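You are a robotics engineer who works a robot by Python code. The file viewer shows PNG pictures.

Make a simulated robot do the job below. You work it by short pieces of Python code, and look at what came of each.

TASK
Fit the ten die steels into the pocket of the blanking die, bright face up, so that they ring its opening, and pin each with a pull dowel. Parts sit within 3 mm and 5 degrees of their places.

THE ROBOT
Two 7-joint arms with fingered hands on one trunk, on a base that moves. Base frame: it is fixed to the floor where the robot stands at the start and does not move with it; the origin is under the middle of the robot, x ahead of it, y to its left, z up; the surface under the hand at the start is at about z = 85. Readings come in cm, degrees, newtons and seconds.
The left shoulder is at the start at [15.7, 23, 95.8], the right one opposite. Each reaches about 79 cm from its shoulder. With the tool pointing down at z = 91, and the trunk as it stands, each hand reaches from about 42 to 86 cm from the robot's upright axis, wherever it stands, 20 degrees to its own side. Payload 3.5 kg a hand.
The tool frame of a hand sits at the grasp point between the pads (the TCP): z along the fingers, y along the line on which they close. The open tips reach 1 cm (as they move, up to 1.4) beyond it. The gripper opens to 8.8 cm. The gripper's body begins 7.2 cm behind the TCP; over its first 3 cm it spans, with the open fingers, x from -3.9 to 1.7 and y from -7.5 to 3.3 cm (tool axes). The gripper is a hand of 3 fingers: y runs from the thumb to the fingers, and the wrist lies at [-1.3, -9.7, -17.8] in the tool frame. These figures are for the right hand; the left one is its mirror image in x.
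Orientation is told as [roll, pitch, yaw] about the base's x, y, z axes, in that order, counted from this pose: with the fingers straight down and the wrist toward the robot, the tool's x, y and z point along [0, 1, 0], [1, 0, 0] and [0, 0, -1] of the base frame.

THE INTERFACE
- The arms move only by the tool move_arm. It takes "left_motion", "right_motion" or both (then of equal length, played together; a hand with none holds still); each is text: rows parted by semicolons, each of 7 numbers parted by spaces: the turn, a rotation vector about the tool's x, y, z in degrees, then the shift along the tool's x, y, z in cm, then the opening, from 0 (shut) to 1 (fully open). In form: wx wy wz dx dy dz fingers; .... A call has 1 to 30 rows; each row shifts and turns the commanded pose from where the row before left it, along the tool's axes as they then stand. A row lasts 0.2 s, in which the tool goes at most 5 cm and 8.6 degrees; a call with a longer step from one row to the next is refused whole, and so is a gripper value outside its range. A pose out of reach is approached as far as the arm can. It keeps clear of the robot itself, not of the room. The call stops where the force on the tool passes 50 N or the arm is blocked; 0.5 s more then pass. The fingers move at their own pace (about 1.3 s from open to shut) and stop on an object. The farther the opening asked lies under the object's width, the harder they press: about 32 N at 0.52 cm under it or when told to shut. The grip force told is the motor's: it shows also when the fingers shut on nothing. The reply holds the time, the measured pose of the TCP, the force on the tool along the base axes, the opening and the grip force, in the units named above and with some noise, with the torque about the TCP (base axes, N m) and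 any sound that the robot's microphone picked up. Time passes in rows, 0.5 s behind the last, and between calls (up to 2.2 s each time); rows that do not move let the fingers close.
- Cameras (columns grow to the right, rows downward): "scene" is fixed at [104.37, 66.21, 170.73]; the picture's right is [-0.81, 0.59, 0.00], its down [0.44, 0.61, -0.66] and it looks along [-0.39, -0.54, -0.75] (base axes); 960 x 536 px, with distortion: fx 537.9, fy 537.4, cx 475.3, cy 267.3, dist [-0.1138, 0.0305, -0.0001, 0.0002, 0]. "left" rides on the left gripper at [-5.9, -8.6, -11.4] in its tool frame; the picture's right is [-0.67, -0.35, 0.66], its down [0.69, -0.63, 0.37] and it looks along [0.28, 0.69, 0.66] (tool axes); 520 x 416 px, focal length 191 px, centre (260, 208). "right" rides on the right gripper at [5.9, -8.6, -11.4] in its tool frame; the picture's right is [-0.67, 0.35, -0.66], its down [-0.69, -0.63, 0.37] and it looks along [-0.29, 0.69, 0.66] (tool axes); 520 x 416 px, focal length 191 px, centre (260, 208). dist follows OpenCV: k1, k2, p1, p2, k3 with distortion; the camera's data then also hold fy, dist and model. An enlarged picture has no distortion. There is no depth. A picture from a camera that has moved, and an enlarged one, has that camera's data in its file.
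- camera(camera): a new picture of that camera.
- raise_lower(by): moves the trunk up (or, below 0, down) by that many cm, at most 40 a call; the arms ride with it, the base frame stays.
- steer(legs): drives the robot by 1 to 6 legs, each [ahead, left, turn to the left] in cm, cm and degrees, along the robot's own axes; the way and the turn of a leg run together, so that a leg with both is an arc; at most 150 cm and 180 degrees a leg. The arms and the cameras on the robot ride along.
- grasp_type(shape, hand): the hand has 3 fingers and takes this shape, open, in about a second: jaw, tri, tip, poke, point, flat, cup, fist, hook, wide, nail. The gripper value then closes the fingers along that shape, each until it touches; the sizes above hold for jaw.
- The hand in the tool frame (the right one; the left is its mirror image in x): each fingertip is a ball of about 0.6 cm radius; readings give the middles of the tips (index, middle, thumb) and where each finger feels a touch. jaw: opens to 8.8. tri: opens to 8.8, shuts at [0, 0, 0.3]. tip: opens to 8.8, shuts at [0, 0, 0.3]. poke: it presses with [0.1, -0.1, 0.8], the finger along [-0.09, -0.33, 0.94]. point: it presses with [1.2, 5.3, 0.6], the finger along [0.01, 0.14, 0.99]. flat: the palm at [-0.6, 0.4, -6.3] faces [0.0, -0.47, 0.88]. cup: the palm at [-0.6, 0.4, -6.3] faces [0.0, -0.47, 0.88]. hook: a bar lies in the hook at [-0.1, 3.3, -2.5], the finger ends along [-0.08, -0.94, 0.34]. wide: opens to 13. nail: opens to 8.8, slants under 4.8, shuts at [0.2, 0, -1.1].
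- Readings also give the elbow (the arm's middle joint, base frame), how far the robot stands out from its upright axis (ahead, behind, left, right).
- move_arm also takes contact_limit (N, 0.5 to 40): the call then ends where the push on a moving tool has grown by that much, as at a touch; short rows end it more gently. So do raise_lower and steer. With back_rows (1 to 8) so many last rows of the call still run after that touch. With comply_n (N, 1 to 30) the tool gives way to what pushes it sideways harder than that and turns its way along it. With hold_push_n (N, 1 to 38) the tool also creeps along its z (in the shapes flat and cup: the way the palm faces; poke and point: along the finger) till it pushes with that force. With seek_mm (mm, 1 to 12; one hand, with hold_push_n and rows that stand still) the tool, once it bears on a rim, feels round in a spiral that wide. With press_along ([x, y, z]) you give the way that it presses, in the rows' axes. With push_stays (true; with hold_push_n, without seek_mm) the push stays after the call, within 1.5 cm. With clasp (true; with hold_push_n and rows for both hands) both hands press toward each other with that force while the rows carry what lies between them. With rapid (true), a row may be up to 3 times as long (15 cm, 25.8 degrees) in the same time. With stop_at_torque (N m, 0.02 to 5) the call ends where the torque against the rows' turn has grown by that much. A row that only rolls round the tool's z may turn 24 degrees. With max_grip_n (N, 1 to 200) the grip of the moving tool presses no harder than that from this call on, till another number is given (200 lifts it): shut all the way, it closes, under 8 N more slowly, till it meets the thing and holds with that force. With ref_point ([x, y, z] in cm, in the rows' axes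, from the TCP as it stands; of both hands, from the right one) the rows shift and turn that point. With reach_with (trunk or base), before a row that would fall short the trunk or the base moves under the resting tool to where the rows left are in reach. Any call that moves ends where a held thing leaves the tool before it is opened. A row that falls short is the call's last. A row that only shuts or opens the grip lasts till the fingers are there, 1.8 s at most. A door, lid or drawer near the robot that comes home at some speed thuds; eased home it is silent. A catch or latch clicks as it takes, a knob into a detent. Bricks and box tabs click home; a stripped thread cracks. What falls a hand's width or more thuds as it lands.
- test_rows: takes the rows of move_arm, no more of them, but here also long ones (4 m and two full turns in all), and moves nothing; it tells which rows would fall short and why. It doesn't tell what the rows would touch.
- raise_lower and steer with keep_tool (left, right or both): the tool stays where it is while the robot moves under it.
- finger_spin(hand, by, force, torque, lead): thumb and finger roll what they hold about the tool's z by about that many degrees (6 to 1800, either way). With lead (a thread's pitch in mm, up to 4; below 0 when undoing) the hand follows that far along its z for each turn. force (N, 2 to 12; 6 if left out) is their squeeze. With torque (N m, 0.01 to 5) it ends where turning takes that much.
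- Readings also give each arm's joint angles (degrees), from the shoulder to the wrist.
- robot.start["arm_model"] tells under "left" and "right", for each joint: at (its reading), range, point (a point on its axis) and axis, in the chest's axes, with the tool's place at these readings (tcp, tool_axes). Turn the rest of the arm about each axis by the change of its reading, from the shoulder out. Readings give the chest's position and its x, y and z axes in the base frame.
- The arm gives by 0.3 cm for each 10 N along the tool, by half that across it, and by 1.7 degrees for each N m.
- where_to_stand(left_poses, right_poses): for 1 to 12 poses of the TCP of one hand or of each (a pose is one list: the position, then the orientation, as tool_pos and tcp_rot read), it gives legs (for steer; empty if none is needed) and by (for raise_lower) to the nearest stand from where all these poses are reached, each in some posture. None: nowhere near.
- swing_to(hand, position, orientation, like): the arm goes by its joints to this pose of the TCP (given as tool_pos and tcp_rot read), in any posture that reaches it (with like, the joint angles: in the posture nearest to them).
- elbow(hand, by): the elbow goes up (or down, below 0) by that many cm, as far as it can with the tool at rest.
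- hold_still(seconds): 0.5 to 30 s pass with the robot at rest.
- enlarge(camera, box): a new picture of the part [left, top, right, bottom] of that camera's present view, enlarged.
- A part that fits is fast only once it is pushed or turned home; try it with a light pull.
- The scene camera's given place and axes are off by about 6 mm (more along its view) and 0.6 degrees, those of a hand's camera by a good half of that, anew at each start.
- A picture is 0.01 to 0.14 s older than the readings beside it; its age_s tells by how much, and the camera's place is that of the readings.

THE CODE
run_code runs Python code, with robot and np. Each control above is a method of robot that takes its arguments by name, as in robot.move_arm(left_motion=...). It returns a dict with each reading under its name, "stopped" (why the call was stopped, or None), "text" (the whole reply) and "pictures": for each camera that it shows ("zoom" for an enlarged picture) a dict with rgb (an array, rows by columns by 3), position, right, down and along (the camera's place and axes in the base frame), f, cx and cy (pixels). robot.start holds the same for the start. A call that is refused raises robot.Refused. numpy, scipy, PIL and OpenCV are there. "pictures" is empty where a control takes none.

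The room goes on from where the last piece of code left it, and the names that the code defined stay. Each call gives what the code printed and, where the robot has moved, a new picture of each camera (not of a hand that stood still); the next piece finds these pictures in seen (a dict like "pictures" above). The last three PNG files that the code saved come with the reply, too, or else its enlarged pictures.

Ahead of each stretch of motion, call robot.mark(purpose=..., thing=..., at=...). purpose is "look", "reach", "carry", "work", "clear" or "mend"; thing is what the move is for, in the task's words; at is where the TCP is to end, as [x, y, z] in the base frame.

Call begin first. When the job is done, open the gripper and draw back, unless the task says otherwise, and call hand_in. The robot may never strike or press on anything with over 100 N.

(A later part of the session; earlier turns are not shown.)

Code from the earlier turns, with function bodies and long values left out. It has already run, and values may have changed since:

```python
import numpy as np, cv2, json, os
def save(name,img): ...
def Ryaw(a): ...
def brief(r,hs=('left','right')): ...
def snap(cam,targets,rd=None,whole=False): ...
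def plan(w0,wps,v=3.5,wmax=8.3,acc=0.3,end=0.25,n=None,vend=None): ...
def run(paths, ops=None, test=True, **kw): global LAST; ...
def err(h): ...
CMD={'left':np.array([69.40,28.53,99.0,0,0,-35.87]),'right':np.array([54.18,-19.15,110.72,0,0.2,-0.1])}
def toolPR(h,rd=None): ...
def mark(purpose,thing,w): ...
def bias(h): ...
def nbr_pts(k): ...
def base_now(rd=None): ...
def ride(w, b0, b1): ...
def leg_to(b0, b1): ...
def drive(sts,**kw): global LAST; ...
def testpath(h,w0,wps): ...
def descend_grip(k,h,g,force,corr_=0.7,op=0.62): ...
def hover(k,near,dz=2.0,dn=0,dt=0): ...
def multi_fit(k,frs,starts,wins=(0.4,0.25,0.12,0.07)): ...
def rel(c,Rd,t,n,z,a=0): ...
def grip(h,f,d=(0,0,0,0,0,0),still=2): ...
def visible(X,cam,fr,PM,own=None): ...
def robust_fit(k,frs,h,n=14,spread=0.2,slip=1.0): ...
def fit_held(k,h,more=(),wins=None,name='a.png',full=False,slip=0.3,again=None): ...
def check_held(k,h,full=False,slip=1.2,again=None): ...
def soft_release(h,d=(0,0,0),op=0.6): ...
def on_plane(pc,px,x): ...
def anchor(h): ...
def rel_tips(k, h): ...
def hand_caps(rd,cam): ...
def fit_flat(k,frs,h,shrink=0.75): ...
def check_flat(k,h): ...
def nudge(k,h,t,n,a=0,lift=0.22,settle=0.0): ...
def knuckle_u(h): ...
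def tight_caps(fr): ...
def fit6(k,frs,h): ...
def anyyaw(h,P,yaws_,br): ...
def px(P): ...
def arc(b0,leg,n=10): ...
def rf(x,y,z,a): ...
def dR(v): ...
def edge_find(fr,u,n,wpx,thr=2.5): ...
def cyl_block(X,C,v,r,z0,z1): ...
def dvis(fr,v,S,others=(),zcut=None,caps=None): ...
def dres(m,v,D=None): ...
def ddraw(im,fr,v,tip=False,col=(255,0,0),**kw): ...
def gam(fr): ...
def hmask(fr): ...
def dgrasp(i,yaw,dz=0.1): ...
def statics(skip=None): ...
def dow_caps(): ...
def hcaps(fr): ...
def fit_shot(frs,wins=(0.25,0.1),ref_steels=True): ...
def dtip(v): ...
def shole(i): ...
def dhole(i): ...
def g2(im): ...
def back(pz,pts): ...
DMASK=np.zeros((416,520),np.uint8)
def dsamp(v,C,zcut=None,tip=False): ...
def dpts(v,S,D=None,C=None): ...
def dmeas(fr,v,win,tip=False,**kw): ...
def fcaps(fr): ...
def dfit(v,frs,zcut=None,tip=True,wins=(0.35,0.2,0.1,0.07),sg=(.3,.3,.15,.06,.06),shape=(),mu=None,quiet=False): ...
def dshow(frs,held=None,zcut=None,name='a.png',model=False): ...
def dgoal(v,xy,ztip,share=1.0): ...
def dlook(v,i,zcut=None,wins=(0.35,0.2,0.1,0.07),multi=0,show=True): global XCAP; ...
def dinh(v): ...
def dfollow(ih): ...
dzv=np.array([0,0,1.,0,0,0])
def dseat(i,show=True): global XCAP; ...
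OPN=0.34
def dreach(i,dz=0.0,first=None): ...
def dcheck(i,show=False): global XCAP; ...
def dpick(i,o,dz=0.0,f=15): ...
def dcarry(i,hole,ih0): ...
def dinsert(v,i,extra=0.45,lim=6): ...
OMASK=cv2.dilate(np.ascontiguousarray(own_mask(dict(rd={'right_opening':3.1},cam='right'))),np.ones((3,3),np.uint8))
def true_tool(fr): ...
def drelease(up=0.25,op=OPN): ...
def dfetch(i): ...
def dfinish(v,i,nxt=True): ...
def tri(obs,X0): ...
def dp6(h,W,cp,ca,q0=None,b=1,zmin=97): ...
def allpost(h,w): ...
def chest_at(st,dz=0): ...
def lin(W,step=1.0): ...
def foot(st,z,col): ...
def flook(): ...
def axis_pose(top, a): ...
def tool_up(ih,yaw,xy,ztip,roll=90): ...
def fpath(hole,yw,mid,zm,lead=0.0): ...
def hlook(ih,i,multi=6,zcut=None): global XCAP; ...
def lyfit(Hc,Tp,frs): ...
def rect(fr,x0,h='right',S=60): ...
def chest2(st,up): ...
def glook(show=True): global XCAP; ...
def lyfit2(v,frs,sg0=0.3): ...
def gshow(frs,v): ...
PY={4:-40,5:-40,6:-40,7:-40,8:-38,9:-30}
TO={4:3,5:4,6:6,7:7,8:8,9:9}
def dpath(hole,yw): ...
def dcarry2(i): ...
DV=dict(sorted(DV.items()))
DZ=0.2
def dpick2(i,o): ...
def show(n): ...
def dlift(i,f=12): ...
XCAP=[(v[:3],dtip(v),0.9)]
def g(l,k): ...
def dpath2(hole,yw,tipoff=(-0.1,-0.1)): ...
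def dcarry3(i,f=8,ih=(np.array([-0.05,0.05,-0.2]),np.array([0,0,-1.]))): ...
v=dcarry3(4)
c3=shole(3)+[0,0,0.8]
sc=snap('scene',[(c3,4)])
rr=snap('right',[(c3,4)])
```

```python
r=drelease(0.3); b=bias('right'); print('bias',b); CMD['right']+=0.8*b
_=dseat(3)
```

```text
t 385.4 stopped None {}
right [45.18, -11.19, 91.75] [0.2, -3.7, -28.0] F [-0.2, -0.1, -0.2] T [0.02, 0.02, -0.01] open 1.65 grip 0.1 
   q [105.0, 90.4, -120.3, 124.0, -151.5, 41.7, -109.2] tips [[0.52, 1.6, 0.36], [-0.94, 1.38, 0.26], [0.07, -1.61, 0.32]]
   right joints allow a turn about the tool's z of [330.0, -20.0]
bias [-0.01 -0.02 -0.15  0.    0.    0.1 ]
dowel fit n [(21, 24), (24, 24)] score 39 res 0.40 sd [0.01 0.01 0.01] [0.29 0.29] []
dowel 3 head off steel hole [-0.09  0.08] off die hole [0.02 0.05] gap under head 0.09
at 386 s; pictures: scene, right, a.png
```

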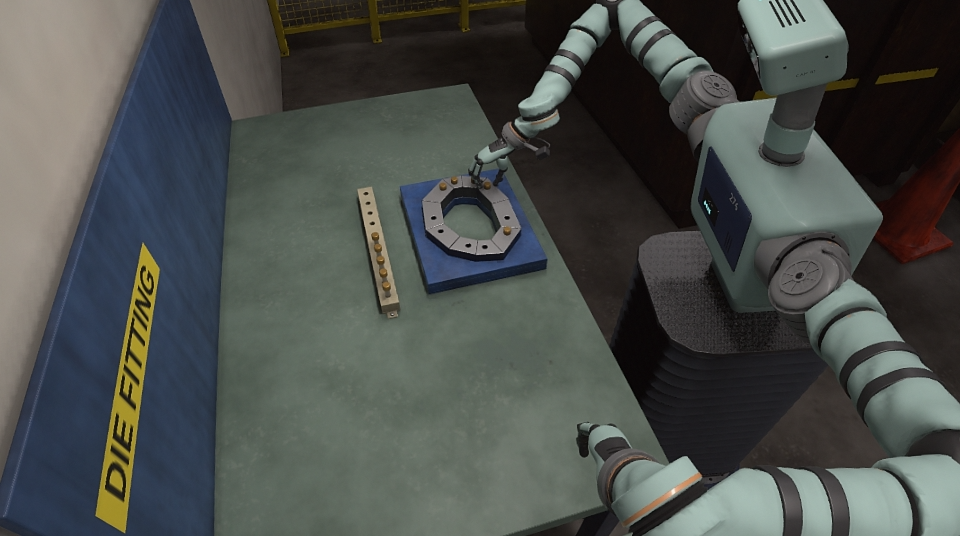

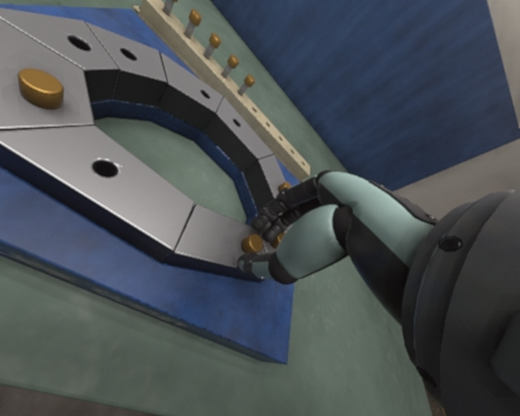

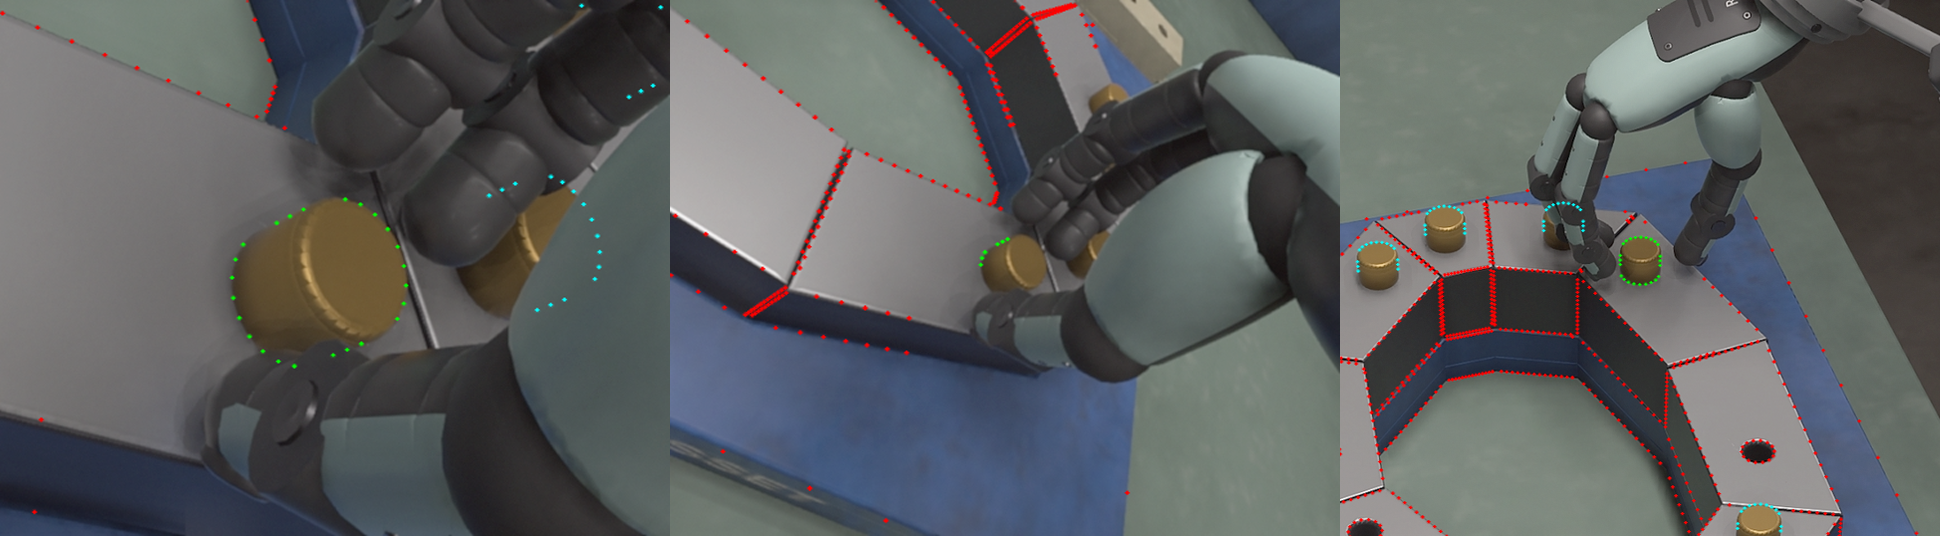

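```python
show('dreach')
r=dreach(5,dz=DZ); o=dcheck(5,show=True)
```

```text
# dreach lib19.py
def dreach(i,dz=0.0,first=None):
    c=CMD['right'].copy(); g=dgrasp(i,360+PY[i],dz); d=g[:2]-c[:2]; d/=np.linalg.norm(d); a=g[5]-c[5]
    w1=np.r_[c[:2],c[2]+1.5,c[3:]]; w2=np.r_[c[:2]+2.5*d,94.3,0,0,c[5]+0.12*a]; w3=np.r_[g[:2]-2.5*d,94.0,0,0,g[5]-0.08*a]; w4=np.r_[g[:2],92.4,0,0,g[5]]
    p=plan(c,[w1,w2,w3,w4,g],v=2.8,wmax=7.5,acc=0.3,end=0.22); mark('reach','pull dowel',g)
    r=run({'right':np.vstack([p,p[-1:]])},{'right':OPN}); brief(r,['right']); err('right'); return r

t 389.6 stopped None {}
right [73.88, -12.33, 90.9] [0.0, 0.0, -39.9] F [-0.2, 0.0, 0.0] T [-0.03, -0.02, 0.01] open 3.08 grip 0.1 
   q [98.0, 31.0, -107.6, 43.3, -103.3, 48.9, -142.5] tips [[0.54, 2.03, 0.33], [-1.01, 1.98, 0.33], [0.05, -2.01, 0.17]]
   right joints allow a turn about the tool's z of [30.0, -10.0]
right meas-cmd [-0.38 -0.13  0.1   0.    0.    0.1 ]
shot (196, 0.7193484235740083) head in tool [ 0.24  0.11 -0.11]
at 390 s; pictures: scene, right, b.png
```

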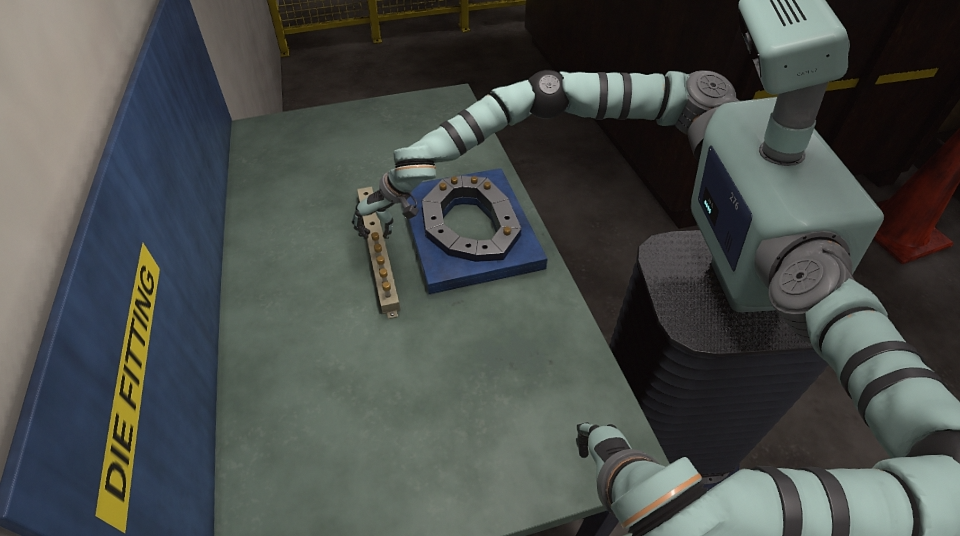

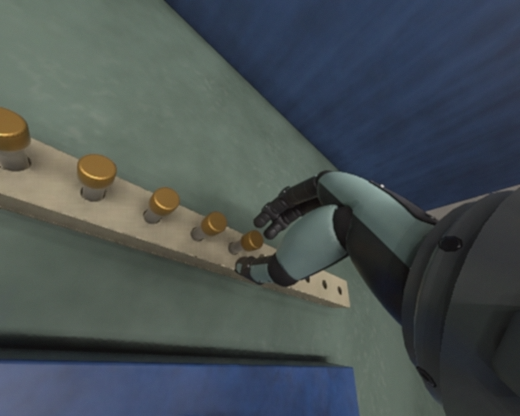

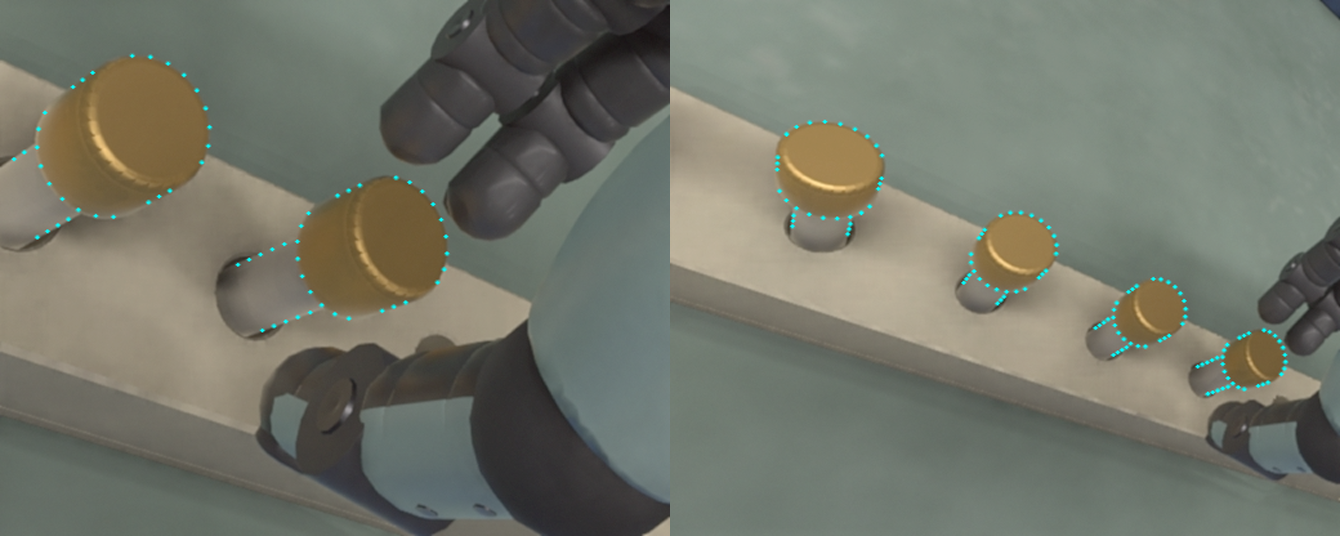

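```python
def dlift(i,f=12):
    c=CMD['right'].copy(); hole=TO[i]; mark('carry','pull dowel',np.r_[shole(hole)[:2],91.3])
    p=np.array([c+z*dzv for z in (0,0.3,0.8,1.5,2.3,3.0)])
    r=run({'right':p},test=False,max_grip_n=f); brief(r,['right']); t=r['right_fingertips']
    return r['right_opening']>0.3 and all(x is not None for x in r['right_touch']) and t[1][1]-t[0][1]<0.3
def dheld(i,show=True):
    global XCAP
    v=dfollow((np.array([-0.05,0.05,-0.2]),np.array([0,0,-1.])))
    XCAP=[(v[:3],dtip(v),0.9)]; mid=v[:3]-[0,0,2.5]; j=list(DV)
    rr=snap('right',[(mid,6)]+([(DV[j[min(1,len(j)-1)]][:3]-[0,0,1.5],13)] if j else [])); sc=snap('scene',[(mid,6)])
    for fr in rr: fr['dmask']=DMASK; fr['mask']=cv2.dilate(DMASK,np.ones((7,7),np.uint8))
    if j: q=fit_shot(rr); print(q)
    frs=[rr[0],sc[0]]; mu=v.copy()
    rng=np.random.default_rng(0); res=[dfit(v+(np.r_[rng.normal(0,0.08,3),rng.normal(0,0.04,2)] if j else 0),frs,mu=mu,quiet=True) for j in range(5)]
    res.sort(key=lambda x:-x[1]); print([round(x[1]) for x in res]); v=res[0][0]
    P,R=true_tool(rr[0]); print('in hand head',R.T@(v[:3]-P),'tip',R.T@(dtip(v)-P),'tilt',np.degrees(v[3:]))
    if show: dshow([rr[0],sc[0]],v)
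    return v
ok=dpick2(5,o); print(ok)
if ok:
    ok=dlift(5); print(ok)
    if ok: v5=DV.pop(5); v=dheld(5)
```

```text
shift [ 0.34  0.12 -0.09]
t 391.4 stopped None {}
right [74.36, -12.17, 90.85] [0.0, 0.1, -39.9] F [0.6, -0.1, 0.5] T [0.0, 0.03, 0.01] open 0.98 grip 6.9 
   q [97.6, 29.6, -107.1, 40.9, -102.5, 49.3, -144.1] tips [[0.47, 0.58, 0.34], [-0.87, 1.17, 0.25], [0.08, -1.3, 0.15]]
   left_mean force [-0.33, 0.08, 0.04]
   right_mean force [0.28, -0.11, 0.11]
   right_touch [[0.22, 0.25, 0.3], [-0.76, 0.65, 0.3], [-0.09, -0.75, 0.17]]
   right joints allow a turn about the tool's z of [30.0, -10.0]
False
at 391 s; pictures: scene, right
```

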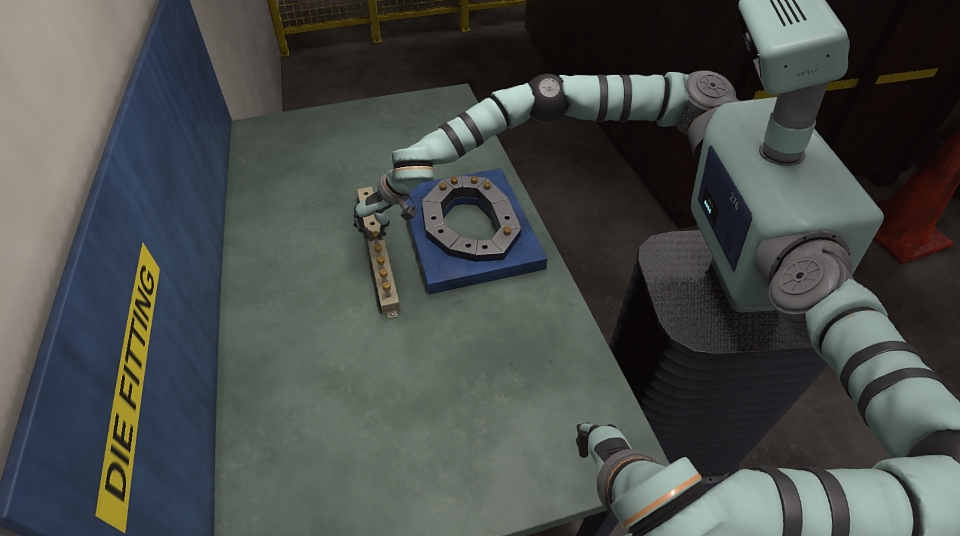

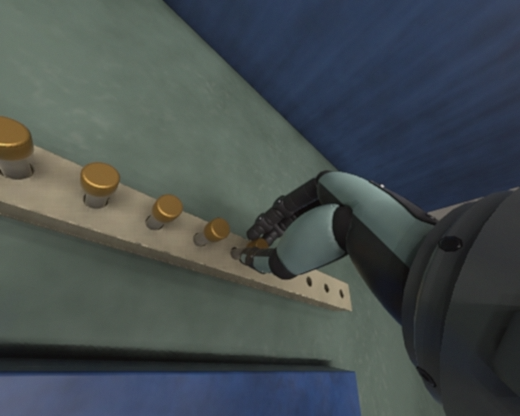

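```python
v5=DV.pop(5); v=dheld(5); DV[5]=v5; print(v,v5); err('right')
```

```text
(112, 0.8839130082627893)
[33, 33, 33, 32, 12]
in hand head [-0.56 -0.15 -0.19] tip [-0.02 -0.24  5.5 ] tilt [ 4.98 -2.84]
[ 73.95 -12.49  91.03   0.09  -0.05] [ 74.16 -12.21  91.     0.     0.  ]
right meas-cmd [-0.24 -0.08  0.14  0.    0.1   0.1 ]
at 391 s; pictures: a.png
```

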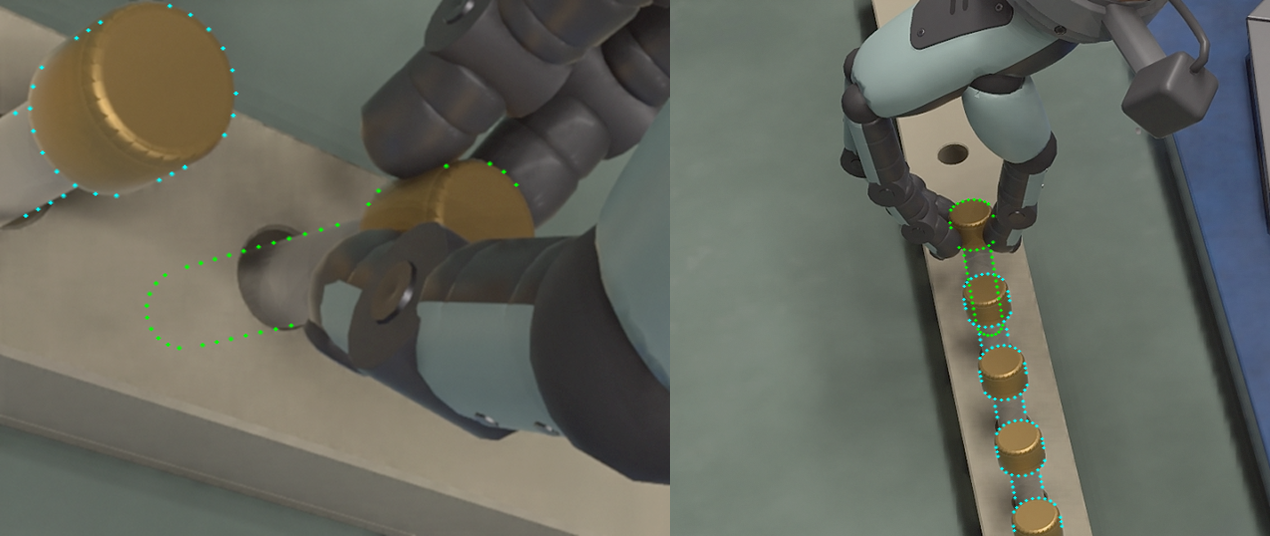

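```python
c=CMD['right'].copy(); d=Ryaw(c[5])@np.array([-0.24,-0.07,0.0]); g=c+np.r_[d,0,0,0]; print(d)
mark('mend','pull dowel',g)
r=run({'right':np.array([c,c,c+0.5*(g-c),g,g])},{'right':0.27},test=False); brief(r,['right']); err('right')
```

```text
[-0.21 -0.14  0.  ]
t 393.3 stopped None {}
right [74.2, -12.21, 90.95] [0.0, 0.0, -39.9] F [0.0, 0.7, 0.6] T [-0.03, -0.02, 0.02] open 2.26 grip 0.0 
   q [97.8, 30.2, -107.3, 41.8, -102.8, 49.2, -143.5] tips [[0.59, 1.82, 0.19], [-0.9, 1.78, 0.39], [-0.02, -1.9, 0.25]]
   right joints allow a turn about the tool's z of [30.0, -10.0]
right meas-cmd [-0.2   0.01  0.24  0.    0.    0.1 ]
at 393 s; pictures: scene, right
```

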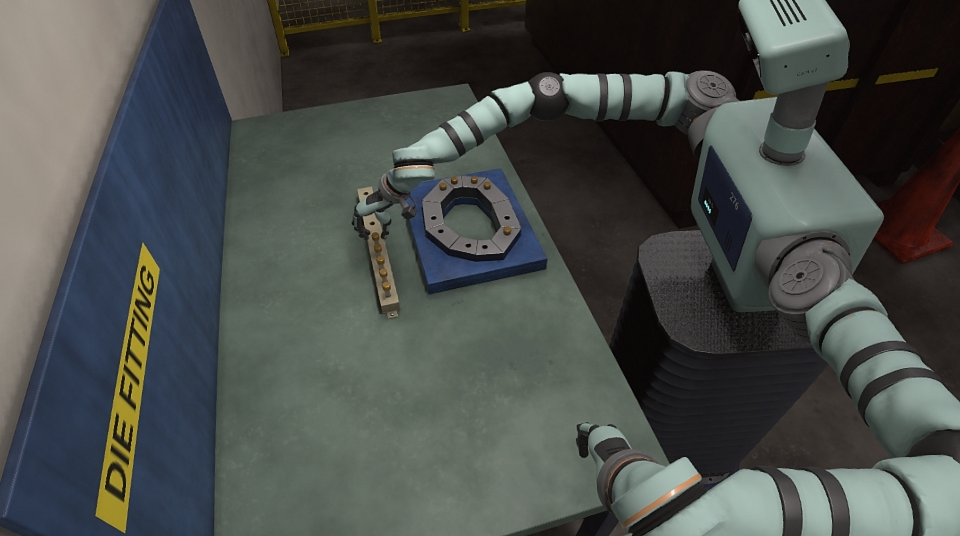

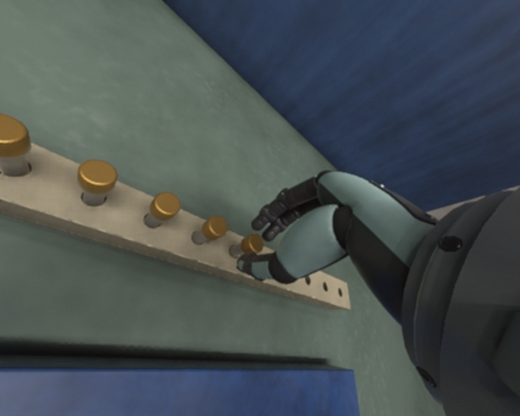

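```python
def dcheck2(i,show=True):
    global XCAP
    v0=DV.pop(i); j=list(DV)
    try:
        XCAP=[(v0[:3],dtip(v0),0.9)]
        rr=snap('right',[(v0[:3]-[0,0,1.5],6)]+([(DV[j[min(1,len(j)-1)]][:3]-[0,0,1.5],13)] if j else [])); sc=snap('scene',[(v0[:3]-[0,0,2],6)])
        for fr in rr: fr['dmask']=OMASK
        if j: q=fit_shot(rr); print('shot',q)
        v=dfit(v0,[rr[0],sc[0]],zcut=87.4,tip=False,wins=(0.35,0.2,0.1,0.07),sg=(.3,.3,.05,.06,.06))
        P,R=true_tool(rr[0]); o=R.T@(v[:3]-P); print('head moved',v[:3]-v0[:3],'tilt',np.degrees(v[3:]),'head in tool',o,'true-meas',P-toolPR('right')[0])
        if show: dshow([rr[0],sc[0]],v,zcut=87.4)
    finally:
        DV[i]=v0; XCAP=[]
    return o,v
o,v=dcheck2(5)
```

```text
shot (117, 0.6982365271041884)
dowel fit n [(33, 34), (28, 28)] score 53 res 0.32 sd [0.01 0.02 0.01] [0.73 0.24] []
head moved [ 0.01  0.07 -0.01] tilt [-0.2  0.1] head in tool [ 0.06 -0.1  -0.04] true-meas [ 0.   -0.04 -0.01]
at 393 s; pictures: a.png
```

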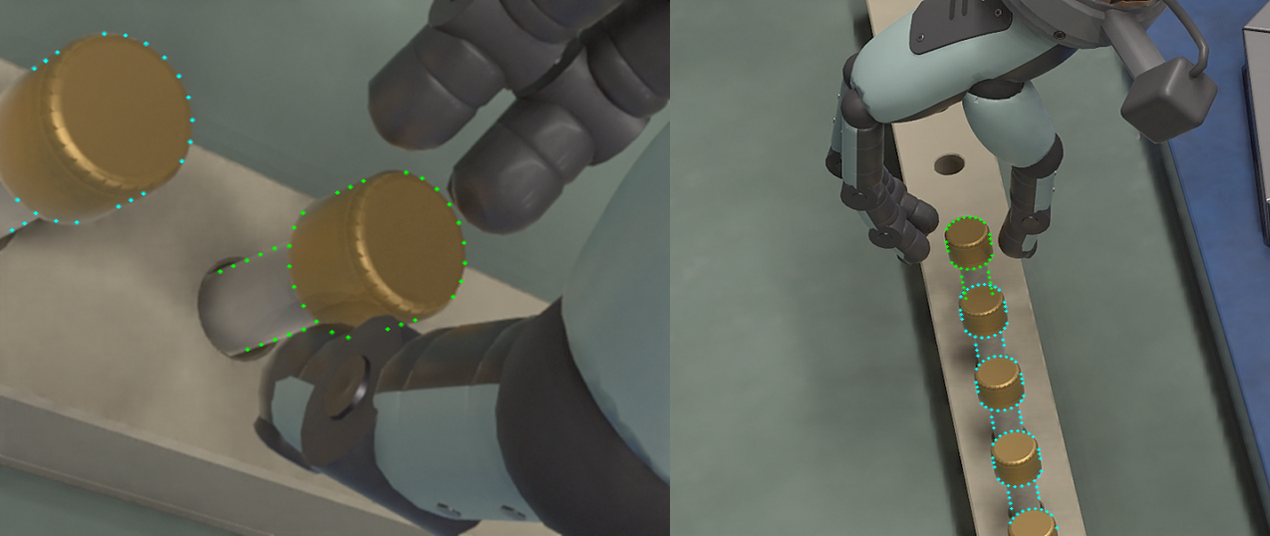

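```python
mark('reach','pull dowel',CMD['right'])
r=grip('right',12,np.array([0,0,-0.16,0,0,0])); brief(r,['right']); t=r['right_fingertips']
ok=r['right_opening']>0.4 and all(x is not None for x in r['right_touch']) and -0.5<t[1][1]-t[0][1]<0.2; print(ok)
if ok:
    ok=dlift(5); print(ok)
    if ok: v5=DV.pop(5); v=dheld(5)
```

```text
t 395.0 stopped None {}
right [74.18, -12.27, 90.8] [0.0, 0.0, -39.9] F [0.0, -0.2, -0.8] T [0.02, 0.0, -0.01] open 0.67 grip 9.1 
   q [97.6, 30.0, -107.3, 41.6, -102.8, 49.1, -143.5] tips [[0.56, 1.14, 0.34], [-0.94, 0.77, 0.37], [-0.01, -1.15, 0.16]]
   left_mean force [-0.13, 0.15, 0.05]
   right_mean force [0.03, 0.23, 0.2]
   right_touch [[0.29, 0.85, 0.51], [-0.55, 0.57, 0.47], [0.02, -0.64, 0.23]]
   right joints allow a turn about the tool's z of [30.0, -10.0]
True
t 396.4 stopped None {}
right [74.24, -12.26, 93.7] [0.0, 0.1, -39.9] F [-0.1, 0.0, -0.3] T [-0.01, -0.01, 0.0] open 0.51 grip 11.5 
   q [100.5, 31.7, -107.1, 43.3, -102.0, 51.7, -145.2] tips [[0.61, 1.11, 0.39], [-0.97, 0.71, 0.28], [-0.1, -1.07, 0.25]]
   right_touch [[0.44, 0.71, 0.36], [-0.59, 0.53, 0.34], [-0.04, -0.72, 0.28]]
   right joints allow a turn about the tool's z of [30.0, -10.0]
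True
(100, 0.574180267879429)
[70, 70, 70, 70, 69]
in hand head [ 0.02  0.14 -0.2 ] tip [-0.03 -0.13  5.51] tilt [1.39 2.42]
at 396 s; pictures: scene, right, a.png
```

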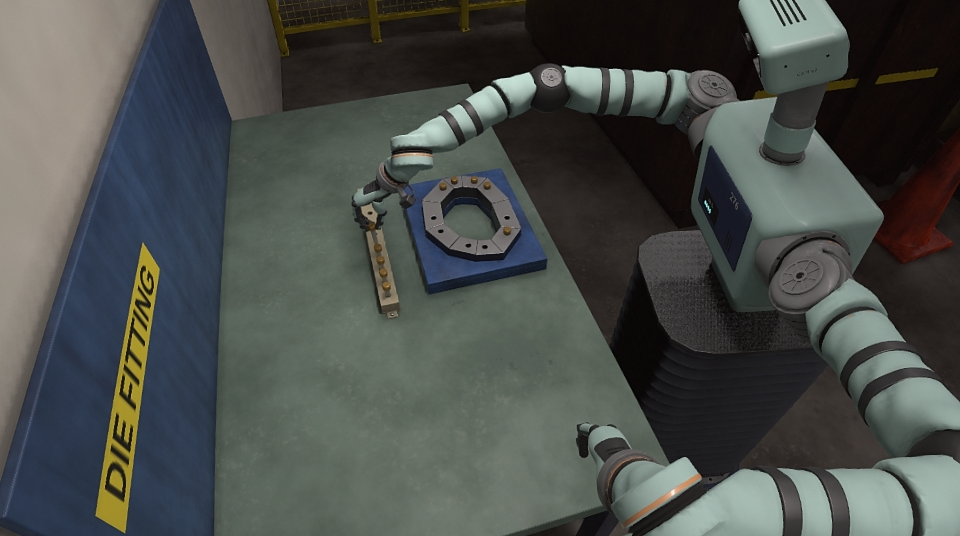

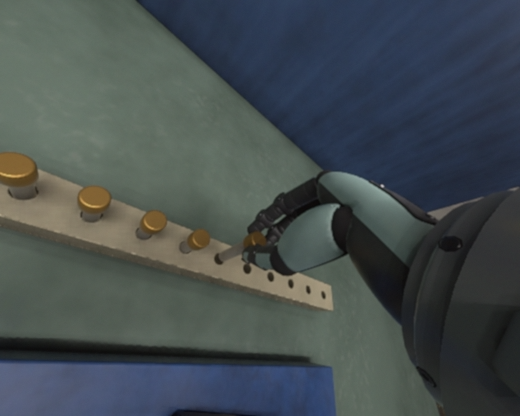

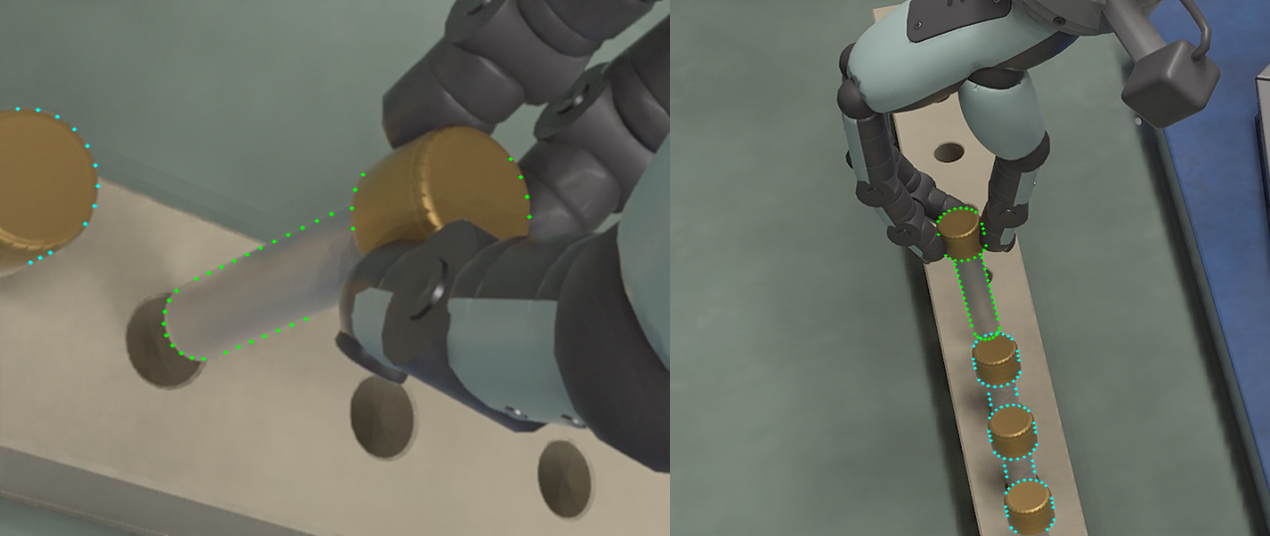

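```python
HOFF=np.array([0.05,-0.06,0])
IH=(np.array([0.0,0.15,-0.2]),np.array([0.01,0.05,-1.]))
def dpath2(hole,yw,tipoff=(-0.04,-0.15)):
    c=CMD['right'].copy(); yaw=360+yw; a=yaw-c[5]
    tg=np.r_[shole(hole)[:2]-(Ryaw(yaw)@[tipoff[0],tipoff[1],0])[:2],97.1,0,0,yaw]; tg[:2]-=bias('right')[:2]*0.7; d=tg[:2]-c[:2]; D_=np.linalg.norm(d); d/=D_
    w1=np.r_[c[:2]+0.3*d,c[2]+1.2,0,0,c[5]]; w2=np.r_[c[:2]+2.6*d,96.8,0,0,c[5]+0.03*a]; wm=np.r_[c[:2]+8*d,98.2,0,0,c[5]+a*6/D_]; w3=np.r_[tg[:2]-2.2*d,98.2,0,0,yaw-0.08*a]
    return plan(c,[w1,w2]+([wm] if D_>15 else [])+[w3,tg],v=2.1,wmax=5.5,acc=0.25,end=0.22)
v=dcarry3(5)
```

```text
t 401.3 stopped None {}
right [47.95, -0.86, 97.13] [-0.1, -0.1, -84.8] F [0.5, 0.4, -0.7] T [0.0, 0.01, 0.03] open 0.54 grip 8.7 
   q [127.2, 56.5, -123.5, 125.2, -130.0, 91.7, -64.9] tips [[0.61, 1.11, 0.39], [-0.97, 0.71, 0.28], [-0.1, -1.07, 0.25]]
   right_touch [[0.37, 0.76, 0.3], [-0.59, 0.58, 0.34], [0.01, -0.68, 0.31]]
   right joints allow a turn about the tool's z of [250.0, -90.0]
right meas-cmd [ 0.   -0.14  0.03 -0.1  -0.1   0.2 ]
[73, 73, 73, 71, 71, 71]
dowel fit n [(37, 37), (49, 50)] score 73 res 0.39 sd [0.01 0.02 0.02] [0.18 0.13] []
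shot (726, 0.6801127239601008) tool true-meas [ 0.02 -0.04  0.06] in hand: head [ 0.1   0.04 -0.33] tip [ 0.17 -0.19  5.39]
tilt [ 2.5  -0.22] tip off steel hole [ 0.31 -0.09  1.52] off die hole [ 0.37 -0.08] head off [ 0.29 -0.34] gap under head 6.09
at 401 s; pictures: scene, right, a.png
```

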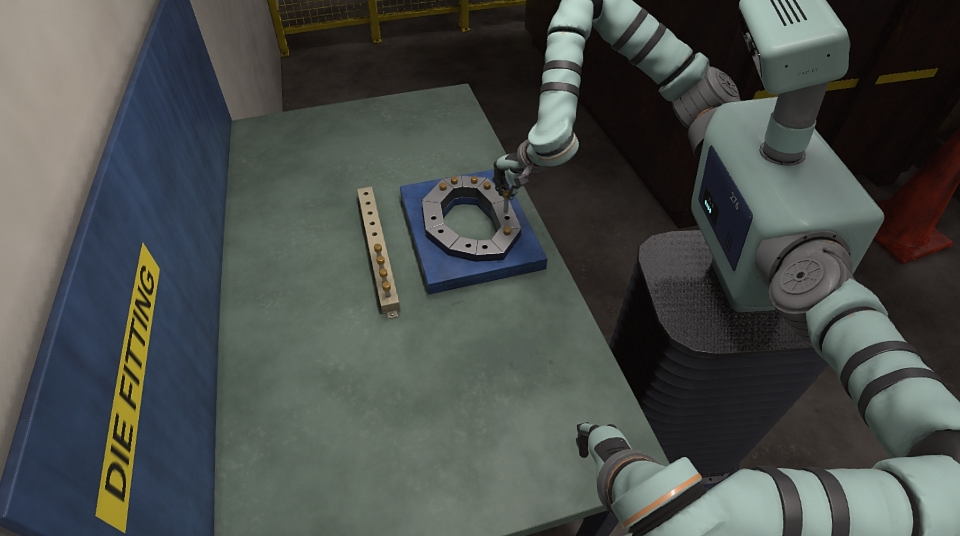

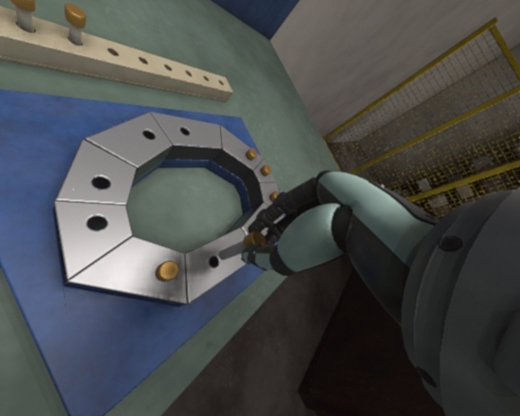

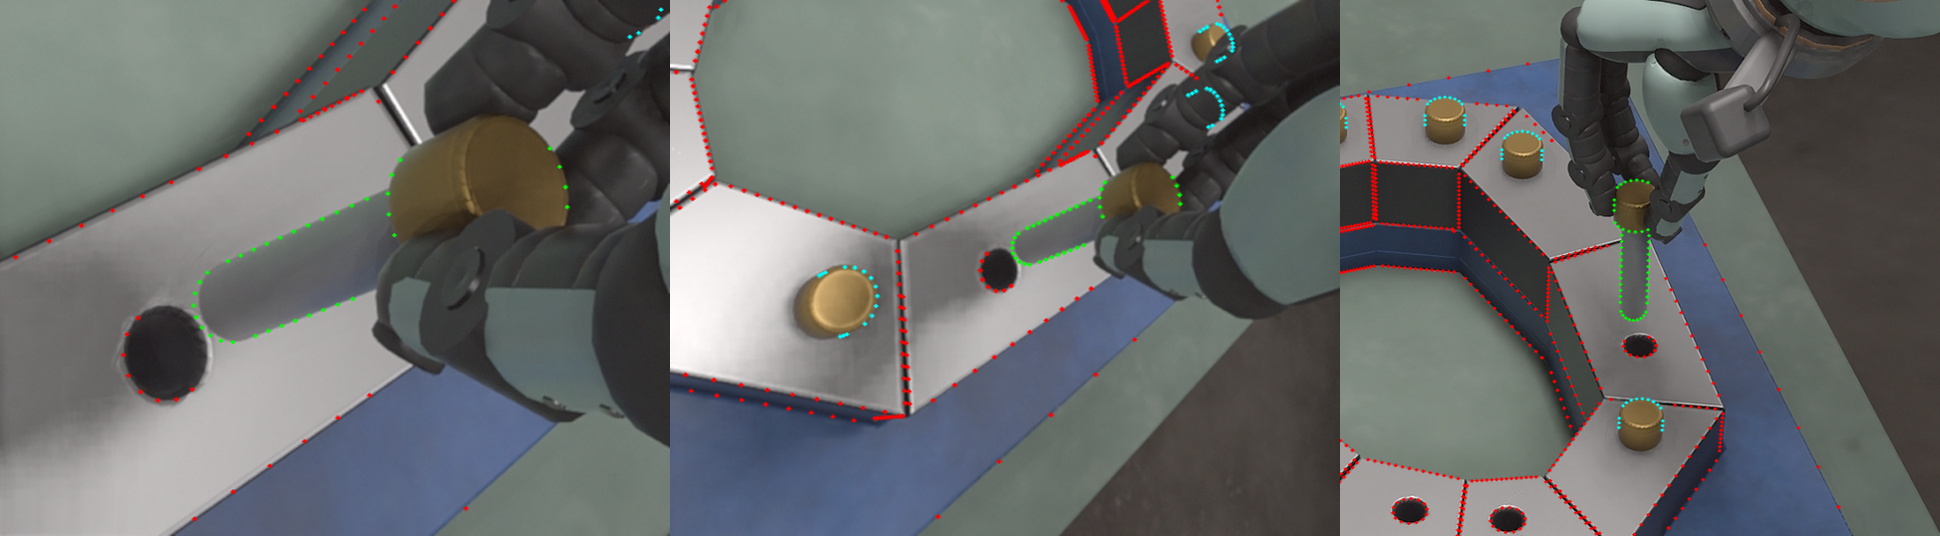

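```python
v,rr,sc=dlook(v,4,multi=4,show=False)
P,R=true_tool(rr[0]); h=P+R@np.array([0.02,0.14,-0.2]); t=P+R@np.array([-0.03,-0.13,5.51]); print('by the earlier in-hand pose: tip off',t-shole(4),'head off',h-shole(4))
print(robot.camera(camera='right')['text'][:10], toolPR('right')[0])
```

```text
[71, 71, 71, 71]
dowel fit n [(36, 36), (50, 50)] score 71 res 0.37 sd [0.02 0.02 0.02] [0.19 0.14] []
shot (728, 0.6713269010760952) tool true-meas [ 0.02 -0.04  0.06] in hand: head [ 0.09  0.05 -0.32] tip [ 0.16 -0.17  5.4 ]
tilt [ 2.34 -0.2 ] tip off steel hole [ 0.3  -0.11  1.51] off die hole [ 0.37 -0.1 ] head off [ 0.28 -0.34] gap under head 6.08
by the earlier in-hand pose: tip off [ 0.12 -0.17  1.4 ] head off [ 0.22 -0.44  7.11]
taken [47.95 -0.86 97.13]
at 401 s; pictures: 1062_zoom.png, 1063_zoom.png, 1065_zoom.png
```

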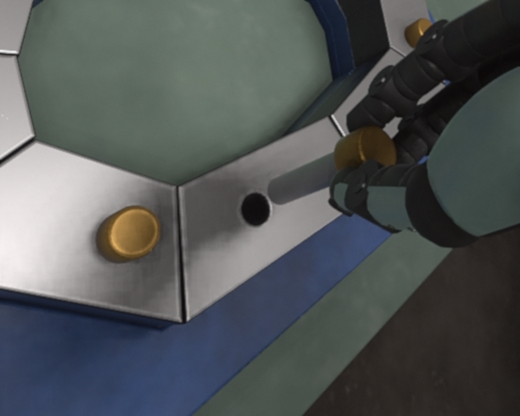

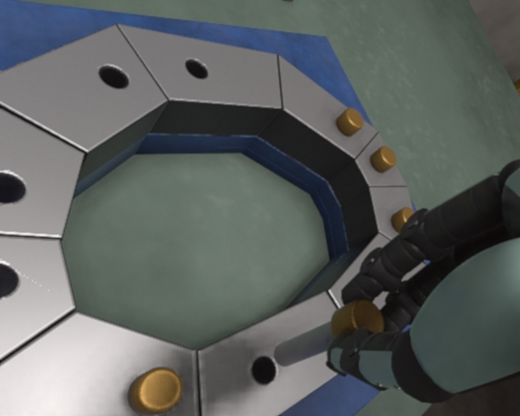

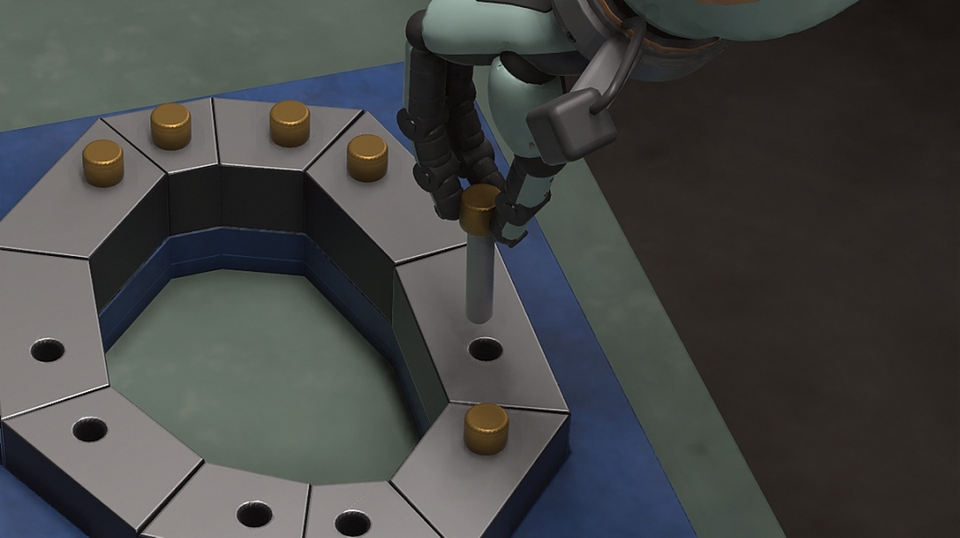

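```python
def vfrom(h,t):
    a=(h-t)/np.linalg.norm(h-t); return np.r_[h,-a[1],a[0]]
ve=vfrom(h,t); print(ve,v); vb=0.6*v+0.4*ve; print(dtip(vb)-shole(4))
def dfinish2(v,i):
    gap,r=dinsert(v,i,extra=0.15,lim=6)
    if gap>0.5: print('not home'); return False
    r=drelease(0.3); b=bias('right'); print('bias',b); CMD['right']+=0.8*b
    dseat(i); return True
dfinish2(vb,4)
```

```text
[48.   -1.04 97.39  0.05  0.02] [48.07 -0.94 97.5   0.04 -0.  ]
[ 0.23 -0.13  1.46]
t 405.0 stopped stopped in row 16 (right hand): the force on the tool changed by as much as was asked; the commanded pose now lies on the row's line, as far along as the tool got {}
right [47.58, -0.44, 91.63] [0.2, -2.1, -84.9] F [1.2, 0.5, 0.9] T [0.01, 0.01, 0.01] open 0.62 grip 7.8 
   q [119.6, 50.3, -125.7, 124.7, -138.5, 91.3, -54.9] tips [[0.46, 1.11, 0.3], [-0.83, 0.51, 0.34], [0.11, -1.1, 0.31]]
   right_touch [[0.33, 0.81, 0.33], [-0.58, 0.47, 0.32], [0.09, -0.79, 0.41]]
   right joints allow a turn about the tool's z of [250.0, -100.0]
   stopped in row 16 (right hand) the force on the tool changed by as much as was asked; the commanded pose now lies on the row's line, as far along as the tool got
right meas-cmd [0. 0. 0. 0. 0. 0.]
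gap under head by the arm 0.47
t 405.8 stopped None {}
right [47.52, -0.43, 91.87] [0.2, -2.3, -84.9] F [-0.5, 0.3, 0.1] T [-0.01, -0.02, 0.02] open 1.07 grip 0.1 
   q [120.1, 50.5, -125.7, 125.3, -138.3, 91.6, -54.9] tips [[0.44, 1.52, 0.38], [-0.85, 1.01, 0.38], [0.04, -1.45, 0.31]]
   right joints allow a turn about the tool's z of [250.0, -100.0]
bias [-0.06  0.01 -0.06  0.   -0.2   0.  ]
dowel fit n [(24, 24), (24, 24)] score 37 res 0.67 sd [0.02 0.02 0.03] [0.29 0.28] []
dowel 4 head off steel hole [-0.05  0.03] off die hole [0.01 0.04] gap under head 0.05
at 406 s; pictures: scene, right, a.png
```

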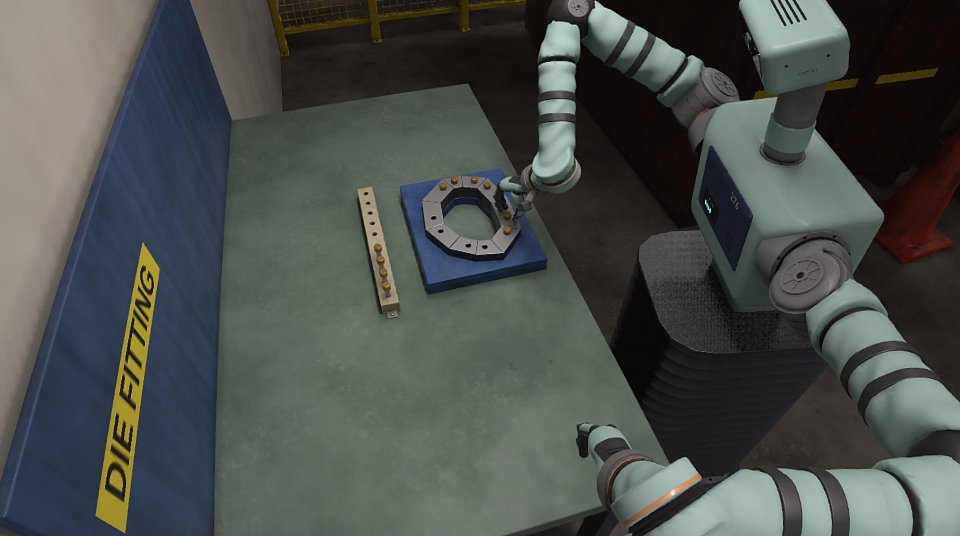

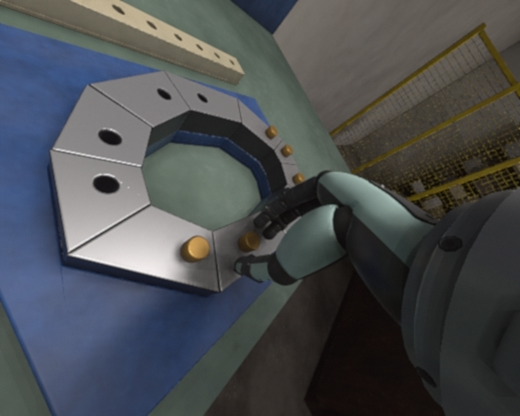

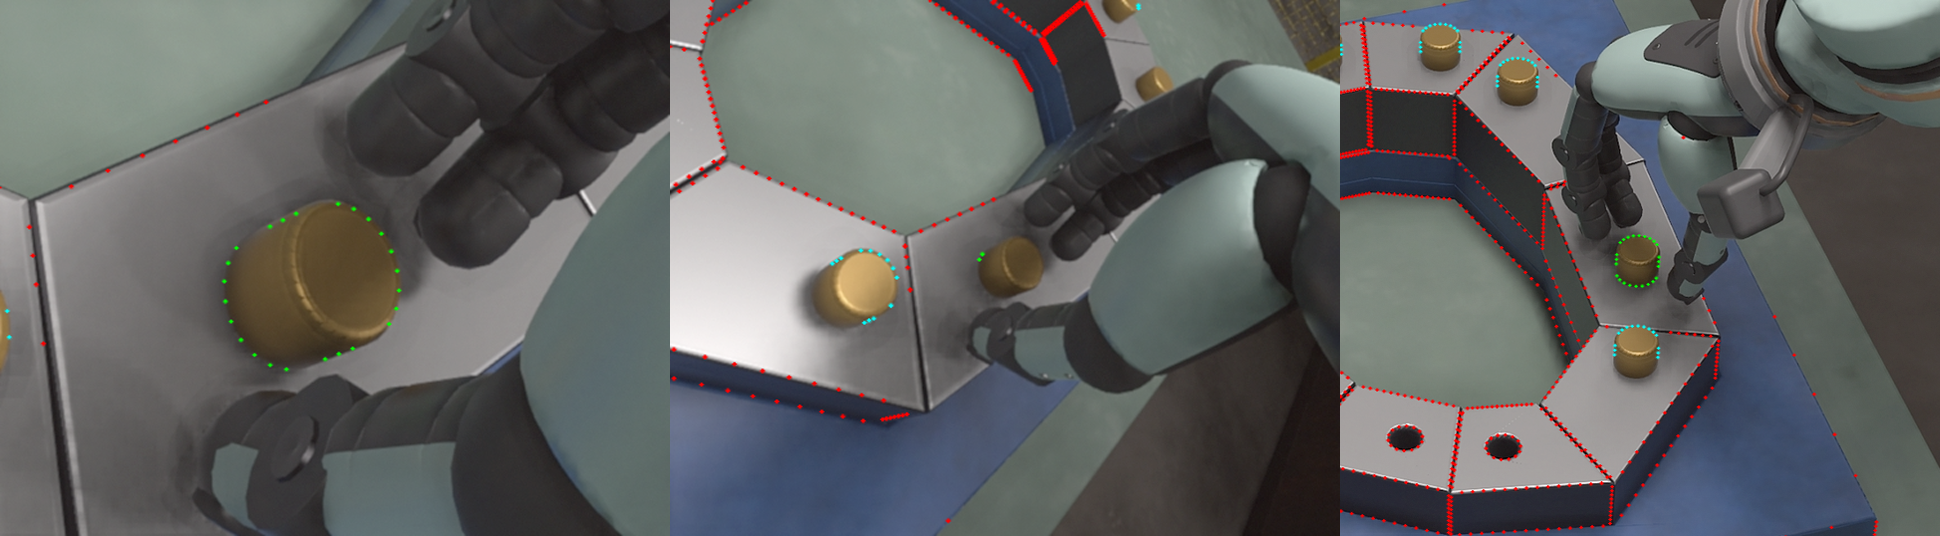

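```python
def dreach2(i,off=(0.15,0.05,-0.1)):
    c=CMD['right'].copy(); g=dgrasp(i,360+PY[i],DZ); g[:3]+=off; d=g[:2]-c[:2]; d/=np.linalg.norm(d); a=g[5]-c[5]
    w1=np.r_[c[:2],c[2]+1.5,c[3:]]; w2=np.r_[c[:2]+2.5*d,94.3,0,0,c[5]+0.12*a]; w3=np.r_[g[:2]-2.5*d,94.0,0,0,g[5]-0.08*a]; w4=np.r_[g[:2],92.4,0,0,g[5]]
    p=plan(c,[w1,w2,w3,w4,g],v=2.8,wmax=7.5,acc=0.3,end=0.22); mark('reach','pull dowel',g)
    r=run({'right':np.vstack([p,p[-1:]])},{'right':OPN}); brief(r,['right']); err('right'); return r
r=dreach2(6)
```

```text
t 410.5 stopped None {}
right [75.54, -9.09, 90.53] [-0.2, 0.0, -40.1] F [0.1, -0.1, 0.3] T [-0.01, -0.01, 0.0] open 2.55 grip 0.0 
   q [98.9, 26.9, -108.4, 42.8, -105.8, 50.6, -138.0] tips [[0.47, 2.14, 0.47], [-0.97, 2.15, 0.38], [0.03, -2.2, 0.28]]
   right joints allow a turn about the tool's z of [20.0, -20.0]
right meas-cmd [-0.01 -0.23 -0.17 -0.2   0.   -0.1 ]
at 410 s; pictures: scene, right
```

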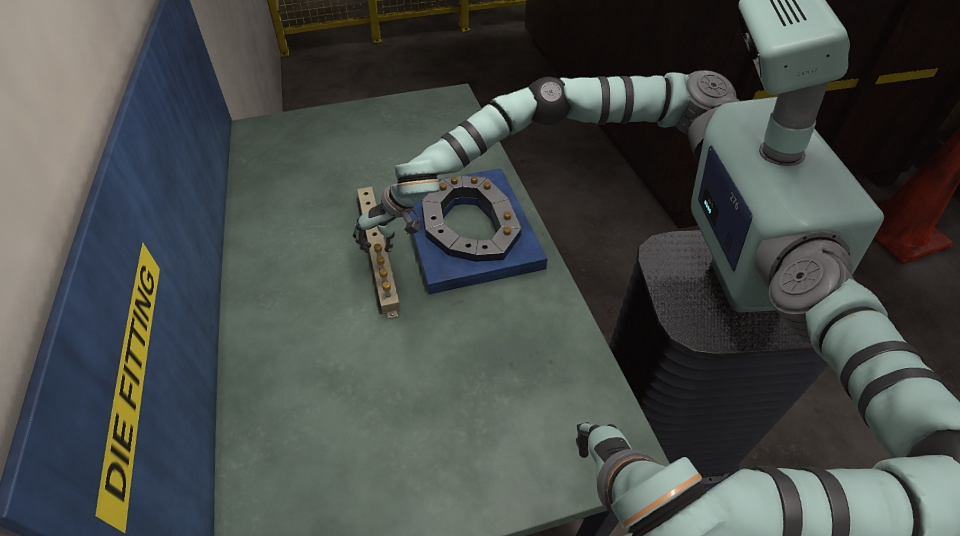

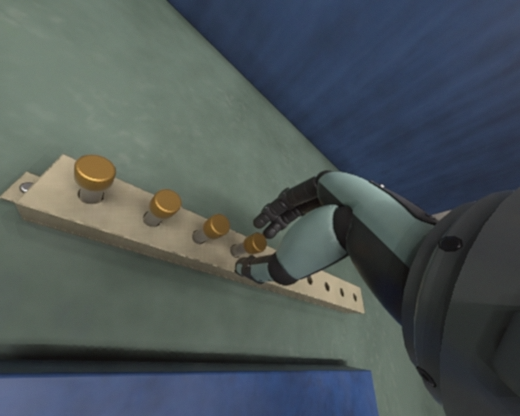

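```python
o,v=dcheck2(6); print(toolPR('right')[0])
```

```text
shot (125, 0.7292195802928884)
dowel fit n [(34, 34), (30, 30)] score 55 res 0.33 sd [0.01 0.02 0.01] [0.6 0.2] []
head moved [-0.    0.01 -0.  ] tilt [-0.14  0.14] head in tool [ 0.07 -0.18 -0.5 ] true-meas [-0.06  0.1  -0.03]
[75.54 -9.09 90.53]
at 410 s; pictures: a.png
```

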